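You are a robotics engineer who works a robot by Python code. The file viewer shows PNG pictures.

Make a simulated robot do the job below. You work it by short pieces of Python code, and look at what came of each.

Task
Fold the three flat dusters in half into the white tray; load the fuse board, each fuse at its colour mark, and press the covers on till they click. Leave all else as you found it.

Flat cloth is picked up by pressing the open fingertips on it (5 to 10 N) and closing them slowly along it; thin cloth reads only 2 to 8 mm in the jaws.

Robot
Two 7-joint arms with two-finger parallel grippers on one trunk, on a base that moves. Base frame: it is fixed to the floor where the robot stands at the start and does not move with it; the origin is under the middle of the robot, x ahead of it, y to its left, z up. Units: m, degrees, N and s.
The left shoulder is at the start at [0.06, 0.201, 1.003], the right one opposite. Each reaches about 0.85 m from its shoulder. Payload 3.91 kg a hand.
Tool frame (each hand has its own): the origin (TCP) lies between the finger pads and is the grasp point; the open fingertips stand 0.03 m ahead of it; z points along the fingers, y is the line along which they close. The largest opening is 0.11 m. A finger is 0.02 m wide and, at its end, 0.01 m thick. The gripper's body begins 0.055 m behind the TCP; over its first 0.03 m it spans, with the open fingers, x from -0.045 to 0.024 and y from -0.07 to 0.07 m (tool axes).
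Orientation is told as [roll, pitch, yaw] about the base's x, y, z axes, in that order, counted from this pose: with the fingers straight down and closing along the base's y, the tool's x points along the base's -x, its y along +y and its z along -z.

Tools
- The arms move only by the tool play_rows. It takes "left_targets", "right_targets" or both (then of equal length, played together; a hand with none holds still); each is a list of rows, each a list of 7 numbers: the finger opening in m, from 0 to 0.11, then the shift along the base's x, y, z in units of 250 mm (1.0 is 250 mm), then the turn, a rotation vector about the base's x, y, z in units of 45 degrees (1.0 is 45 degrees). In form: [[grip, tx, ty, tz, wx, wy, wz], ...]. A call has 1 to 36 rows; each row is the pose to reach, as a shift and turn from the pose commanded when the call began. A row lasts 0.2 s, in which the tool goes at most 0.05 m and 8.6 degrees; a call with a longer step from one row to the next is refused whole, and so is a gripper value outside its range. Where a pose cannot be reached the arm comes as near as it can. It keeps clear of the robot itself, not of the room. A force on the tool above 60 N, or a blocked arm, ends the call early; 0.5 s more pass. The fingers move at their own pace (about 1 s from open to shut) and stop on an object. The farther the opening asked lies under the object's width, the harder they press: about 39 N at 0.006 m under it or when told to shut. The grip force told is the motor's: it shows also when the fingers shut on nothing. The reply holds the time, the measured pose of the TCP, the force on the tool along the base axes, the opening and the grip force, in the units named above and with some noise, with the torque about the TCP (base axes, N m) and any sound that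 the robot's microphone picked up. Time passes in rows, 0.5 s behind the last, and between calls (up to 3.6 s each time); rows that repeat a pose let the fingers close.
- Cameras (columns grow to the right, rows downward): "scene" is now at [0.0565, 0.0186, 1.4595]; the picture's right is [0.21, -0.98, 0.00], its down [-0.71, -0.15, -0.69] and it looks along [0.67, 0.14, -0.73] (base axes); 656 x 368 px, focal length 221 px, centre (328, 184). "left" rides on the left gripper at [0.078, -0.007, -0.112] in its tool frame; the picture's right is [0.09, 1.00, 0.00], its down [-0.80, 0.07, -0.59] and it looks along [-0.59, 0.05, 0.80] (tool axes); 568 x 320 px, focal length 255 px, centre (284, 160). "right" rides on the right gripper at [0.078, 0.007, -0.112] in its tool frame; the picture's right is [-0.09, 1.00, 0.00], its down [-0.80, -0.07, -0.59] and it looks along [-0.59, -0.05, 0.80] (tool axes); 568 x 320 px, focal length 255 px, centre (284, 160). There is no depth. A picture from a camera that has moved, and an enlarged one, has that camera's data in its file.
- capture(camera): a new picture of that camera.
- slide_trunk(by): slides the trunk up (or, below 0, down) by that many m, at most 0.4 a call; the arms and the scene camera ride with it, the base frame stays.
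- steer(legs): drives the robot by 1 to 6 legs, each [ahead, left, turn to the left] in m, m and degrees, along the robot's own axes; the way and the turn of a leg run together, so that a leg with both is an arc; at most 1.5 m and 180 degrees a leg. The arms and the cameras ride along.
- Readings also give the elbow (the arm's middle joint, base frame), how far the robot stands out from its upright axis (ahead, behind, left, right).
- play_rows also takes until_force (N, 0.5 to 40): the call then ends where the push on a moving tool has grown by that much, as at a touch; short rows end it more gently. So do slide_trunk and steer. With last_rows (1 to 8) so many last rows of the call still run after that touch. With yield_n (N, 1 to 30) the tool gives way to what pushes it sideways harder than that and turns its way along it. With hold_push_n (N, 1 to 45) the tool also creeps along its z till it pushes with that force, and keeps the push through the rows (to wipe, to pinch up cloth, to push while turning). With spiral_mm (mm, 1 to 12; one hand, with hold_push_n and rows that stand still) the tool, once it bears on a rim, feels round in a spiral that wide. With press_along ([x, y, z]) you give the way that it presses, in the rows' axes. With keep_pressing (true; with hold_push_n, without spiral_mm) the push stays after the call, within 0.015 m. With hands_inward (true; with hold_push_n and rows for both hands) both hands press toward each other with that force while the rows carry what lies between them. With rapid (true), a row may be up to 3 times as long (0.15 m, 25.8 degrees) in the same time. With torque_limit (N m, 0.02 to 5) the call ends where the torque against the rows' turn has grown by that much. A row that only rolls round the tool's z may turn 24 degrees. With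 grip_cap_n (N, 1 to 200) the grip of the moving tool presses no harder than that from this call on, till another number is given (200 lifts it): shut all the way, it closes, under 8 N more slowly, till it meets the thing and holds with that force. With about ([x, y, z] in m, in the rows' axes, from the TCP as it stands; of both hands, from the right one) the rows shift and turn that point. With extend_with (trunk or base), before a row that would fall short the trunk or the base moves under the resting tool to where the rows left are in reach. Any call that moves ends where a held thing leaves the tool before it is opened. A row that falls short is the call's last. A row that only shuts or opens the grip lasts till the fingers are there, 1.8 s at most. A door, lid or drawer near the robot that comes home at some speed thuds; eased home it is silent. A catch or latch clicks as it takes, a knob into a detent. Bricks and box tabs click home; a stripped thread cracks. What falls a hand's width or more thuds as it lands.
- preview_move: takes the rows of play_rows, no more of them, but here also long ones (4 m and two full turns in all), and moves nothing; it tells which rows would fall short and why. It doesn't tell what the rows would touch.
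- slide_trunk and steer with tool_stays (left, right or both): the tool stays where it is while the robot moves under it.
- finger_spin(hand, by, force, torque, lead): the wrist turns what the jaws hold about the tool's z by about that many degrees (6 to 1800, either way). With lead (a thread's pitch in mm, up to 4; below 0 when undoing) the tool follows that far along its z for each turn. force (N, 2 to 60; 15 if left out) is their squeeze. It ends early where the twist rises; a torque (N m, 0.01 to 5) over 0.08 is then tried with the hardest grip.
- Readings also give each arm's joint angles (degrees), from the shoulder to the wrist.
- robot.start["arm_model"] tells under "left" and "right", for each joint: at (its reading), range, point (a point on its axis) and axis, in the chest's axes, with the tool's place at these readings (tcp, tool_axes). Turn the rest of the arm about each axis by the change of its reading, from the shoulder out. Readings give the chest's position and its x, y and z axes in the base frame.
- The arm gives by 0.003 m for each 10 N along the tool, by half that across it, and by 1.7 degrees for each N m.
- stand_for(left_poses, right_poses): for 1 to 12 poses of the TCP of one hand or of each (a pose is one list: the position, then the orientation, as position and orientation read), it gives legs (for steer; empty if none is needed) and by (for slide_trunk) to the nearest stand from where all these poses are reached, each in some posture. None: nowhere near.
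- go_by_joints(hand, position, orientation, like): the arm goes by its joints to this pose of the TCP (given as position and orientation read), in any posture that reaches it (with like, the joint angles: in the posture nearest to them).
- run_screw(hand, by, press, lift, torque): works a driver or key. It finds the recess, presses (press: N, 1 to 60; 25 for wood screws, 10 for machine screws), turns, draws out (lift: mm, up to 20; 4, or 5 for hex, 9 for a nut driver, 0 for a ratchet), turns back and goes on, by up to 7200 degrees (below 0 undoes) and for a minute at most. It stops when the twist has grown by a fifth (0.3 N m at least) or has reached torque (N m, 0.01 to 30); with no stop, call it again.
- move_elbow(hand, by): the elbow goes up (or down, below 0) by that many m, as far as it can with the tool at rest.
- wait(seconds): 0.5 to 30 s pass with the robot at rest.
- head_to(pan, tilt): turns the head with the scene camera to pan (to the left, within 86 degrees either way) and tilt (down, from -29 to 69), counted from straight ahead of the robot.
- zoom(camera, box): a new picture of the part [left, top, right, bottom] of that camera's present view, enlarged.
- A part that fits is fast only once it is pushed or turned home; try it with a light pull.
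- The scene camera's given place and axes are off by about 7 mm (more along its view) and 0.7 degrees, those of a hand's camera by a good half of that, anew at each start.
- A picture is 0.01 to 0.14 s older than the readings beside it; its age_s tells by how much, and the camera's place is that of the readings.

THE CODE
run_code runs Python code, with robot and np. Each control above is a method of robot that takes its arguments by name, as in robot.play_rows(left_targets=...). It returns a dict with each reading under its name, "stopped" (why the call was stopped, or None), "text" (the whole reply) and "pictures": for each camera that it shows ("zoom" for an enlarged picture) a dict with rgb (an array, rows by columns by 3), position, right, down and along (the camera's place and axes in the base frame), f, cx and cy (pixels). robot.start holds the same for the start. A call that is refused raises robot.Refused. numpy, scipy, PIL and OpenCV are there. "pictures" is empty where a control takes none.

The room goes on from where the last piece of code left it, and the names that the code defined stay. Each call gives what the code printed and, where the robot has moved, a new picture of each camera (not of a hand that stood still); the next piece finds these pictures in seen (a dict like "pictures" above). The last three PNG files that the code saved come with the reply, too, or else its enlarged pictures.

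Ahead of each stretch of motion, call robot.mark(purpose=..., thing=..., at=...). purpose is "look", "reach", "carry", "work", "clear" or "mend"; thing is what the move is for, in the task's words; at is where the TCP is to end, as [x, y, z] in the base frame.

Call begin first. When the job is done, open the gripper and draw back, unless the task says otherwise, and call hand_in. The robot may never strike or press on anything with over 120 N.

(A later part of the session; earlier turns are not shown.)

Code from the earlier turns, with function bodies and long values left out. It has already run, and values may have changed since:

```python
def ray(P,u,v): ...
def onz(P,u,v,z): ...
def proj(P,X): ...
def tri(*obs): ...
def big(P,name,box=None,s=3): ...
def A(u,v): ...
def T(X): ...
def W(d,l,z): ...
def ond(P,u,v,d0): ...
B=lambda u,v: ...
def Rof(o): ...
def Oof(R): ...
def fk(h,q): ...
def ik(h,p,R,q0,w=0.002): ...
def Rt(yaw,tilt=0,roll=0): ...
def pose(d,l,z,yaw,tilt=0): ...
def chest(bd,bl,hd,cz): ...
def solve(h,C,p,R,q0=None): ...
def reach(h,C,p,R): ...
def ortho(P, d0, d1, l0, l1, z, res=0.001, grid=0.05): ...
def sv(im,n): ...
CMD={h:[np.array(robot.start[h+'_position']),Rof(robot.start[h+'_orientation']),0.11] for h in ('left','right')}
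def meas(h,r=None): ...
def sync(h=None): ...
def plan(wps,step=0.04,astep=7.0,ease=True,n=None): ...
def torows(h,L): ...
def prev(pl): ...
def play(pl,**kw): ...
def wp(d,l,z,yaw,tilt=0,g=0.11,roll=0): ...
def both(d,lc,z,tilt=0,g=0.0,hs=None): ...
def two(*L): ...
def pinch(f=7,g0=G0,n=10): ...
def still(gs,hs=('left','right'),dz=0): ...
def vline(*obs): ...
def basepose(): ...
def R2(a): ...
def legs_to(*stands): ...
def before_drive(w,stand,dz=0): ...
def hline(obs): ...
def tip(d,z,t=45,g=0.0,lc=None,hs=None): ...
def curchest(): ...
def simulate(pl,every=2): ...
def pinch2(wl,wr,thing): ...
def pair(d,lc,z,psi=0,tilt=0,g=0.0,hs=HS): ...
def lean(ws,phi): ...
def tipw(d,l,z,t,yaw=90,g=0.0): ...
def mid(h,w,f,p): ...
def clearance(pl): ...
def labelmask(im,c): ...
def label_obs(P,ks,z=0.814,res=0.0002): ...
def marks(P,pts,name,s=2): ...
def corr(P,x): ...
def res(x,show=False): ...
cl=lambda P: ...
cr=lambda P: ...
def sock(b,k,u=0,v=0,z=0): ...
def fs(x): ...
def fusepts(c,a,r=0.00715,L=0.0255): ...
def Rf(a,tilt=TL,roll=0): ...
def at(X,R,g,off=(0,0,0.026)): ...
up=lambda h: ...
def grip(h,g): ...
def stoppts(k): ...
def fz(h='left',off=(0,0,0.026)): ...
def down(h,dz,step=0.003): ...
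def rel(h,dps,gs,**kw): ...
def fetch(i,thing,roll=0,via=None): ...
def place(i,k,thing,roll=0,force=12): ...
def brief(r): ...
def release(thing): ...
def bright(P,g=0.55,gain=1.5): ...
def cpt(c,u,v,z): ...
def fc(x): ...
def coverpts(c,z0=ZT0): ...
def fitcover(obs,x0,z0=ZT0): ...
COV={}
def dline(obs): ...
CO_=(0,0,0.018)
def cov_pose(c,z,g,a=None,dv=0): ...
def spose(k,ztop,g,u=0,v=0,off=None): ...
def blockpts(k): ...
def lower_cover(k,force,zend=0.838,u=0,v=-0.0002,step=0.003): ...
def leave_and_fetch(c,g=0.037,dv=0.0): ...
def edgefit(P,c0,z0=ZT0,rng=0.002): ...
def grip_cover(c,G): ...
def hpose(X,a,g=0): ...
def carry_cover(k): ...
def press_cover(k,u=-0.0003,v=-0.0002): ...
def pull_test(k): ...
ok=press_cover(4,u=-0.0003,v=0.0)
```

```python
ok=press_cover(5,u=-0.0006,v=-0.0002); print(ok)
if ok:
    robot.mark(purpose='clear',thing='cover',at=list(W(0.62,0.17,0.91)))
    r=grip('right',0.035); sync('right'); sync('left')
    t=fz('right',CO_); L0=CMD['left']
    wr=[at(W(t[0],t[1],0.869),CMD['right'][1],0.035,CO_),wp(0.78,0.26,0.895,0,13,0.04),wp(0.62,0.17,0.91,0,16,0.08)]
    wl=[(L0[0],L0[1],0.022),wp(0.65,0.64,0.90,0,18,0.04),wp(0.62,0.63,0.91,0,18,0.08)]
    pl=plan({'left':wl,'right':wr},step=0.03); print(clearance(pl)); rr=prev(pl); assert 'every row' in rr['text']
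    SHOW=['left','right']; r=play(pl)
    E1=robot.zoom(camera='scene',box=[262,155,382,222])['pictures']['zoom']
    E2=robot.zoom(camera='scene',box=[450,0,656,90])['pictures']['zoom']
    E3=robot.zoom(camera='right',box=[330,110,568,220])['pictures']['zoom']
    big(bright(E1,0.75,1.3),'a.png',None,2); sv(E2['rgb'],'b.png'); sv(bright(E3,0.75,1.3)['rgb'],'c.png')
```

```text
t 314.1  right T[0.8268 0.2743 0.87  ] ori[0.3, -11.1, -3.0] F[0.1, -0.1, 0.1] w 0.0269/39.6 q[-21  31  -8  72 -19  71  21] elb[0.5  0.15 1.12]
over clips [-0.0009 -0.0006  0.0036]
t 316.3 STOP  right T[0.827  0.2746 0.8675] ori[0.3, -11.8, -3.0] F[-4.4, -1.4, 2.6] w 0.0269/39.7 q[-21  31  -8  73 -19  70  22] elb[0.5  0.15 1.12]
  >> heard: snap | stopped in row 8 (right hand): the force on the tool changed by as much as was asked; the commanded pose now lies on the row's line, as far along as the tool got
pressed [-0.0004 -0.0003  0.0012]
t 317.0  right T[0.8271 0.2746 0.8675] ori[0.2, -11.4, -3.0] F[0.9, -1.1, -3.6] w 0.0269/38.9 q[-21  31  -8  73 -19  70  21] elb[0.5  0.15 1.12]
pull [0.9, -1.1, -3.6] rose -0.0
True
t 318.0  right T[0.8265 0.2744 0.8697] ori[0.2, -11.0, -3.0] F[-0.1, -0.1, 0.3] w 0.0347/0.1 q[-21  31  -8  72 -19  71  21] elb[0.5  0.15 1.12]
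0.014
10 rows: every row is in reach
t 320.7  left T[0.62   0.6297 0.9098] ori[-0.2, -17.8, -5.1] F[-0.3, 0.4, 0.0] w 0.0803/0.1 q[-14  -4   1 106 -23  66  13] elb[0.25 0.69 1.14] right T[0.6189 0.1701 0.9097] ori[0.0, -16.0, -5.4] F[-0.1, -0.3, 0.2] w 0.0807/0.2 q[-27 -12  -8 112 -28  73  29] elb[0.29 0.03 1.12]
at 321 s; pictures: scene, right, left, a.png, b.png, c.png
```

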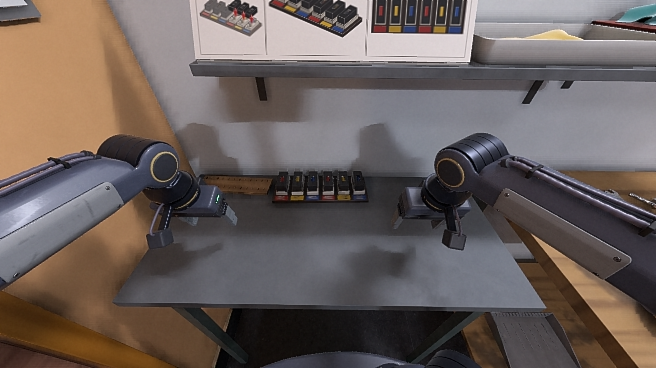

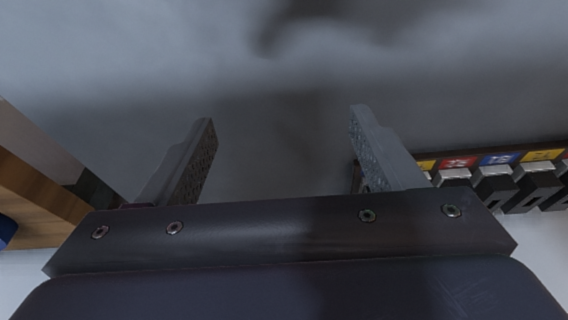

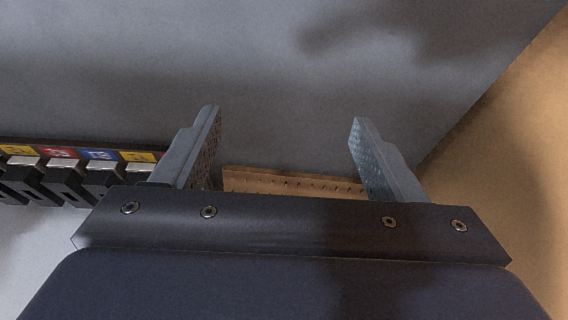

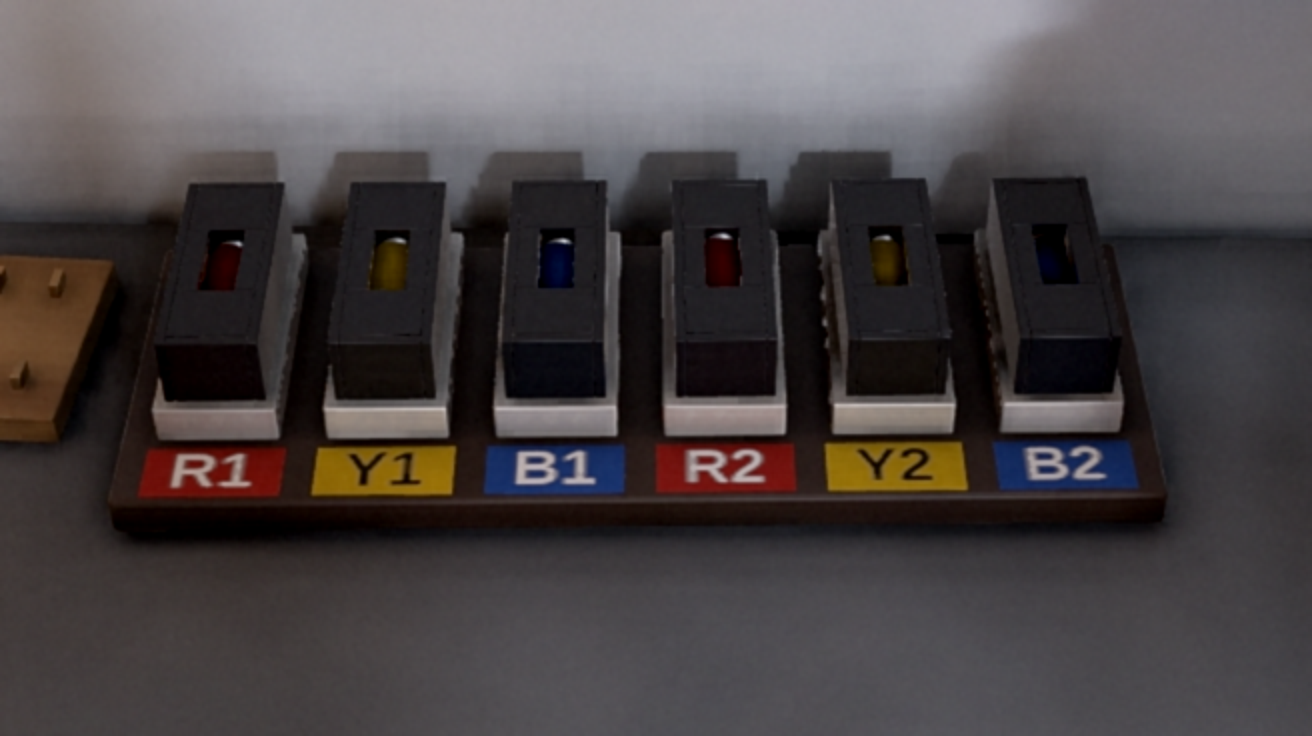

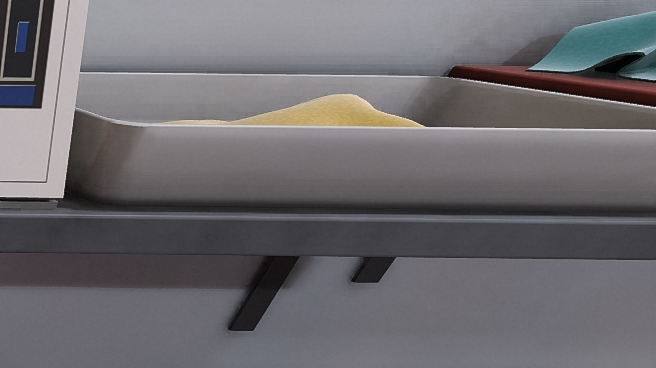

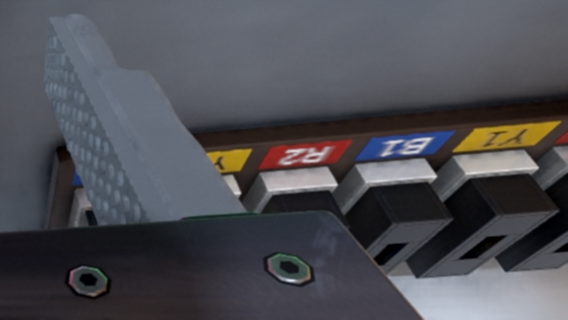

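Request:
hand_in()

```text
Handed in.
```

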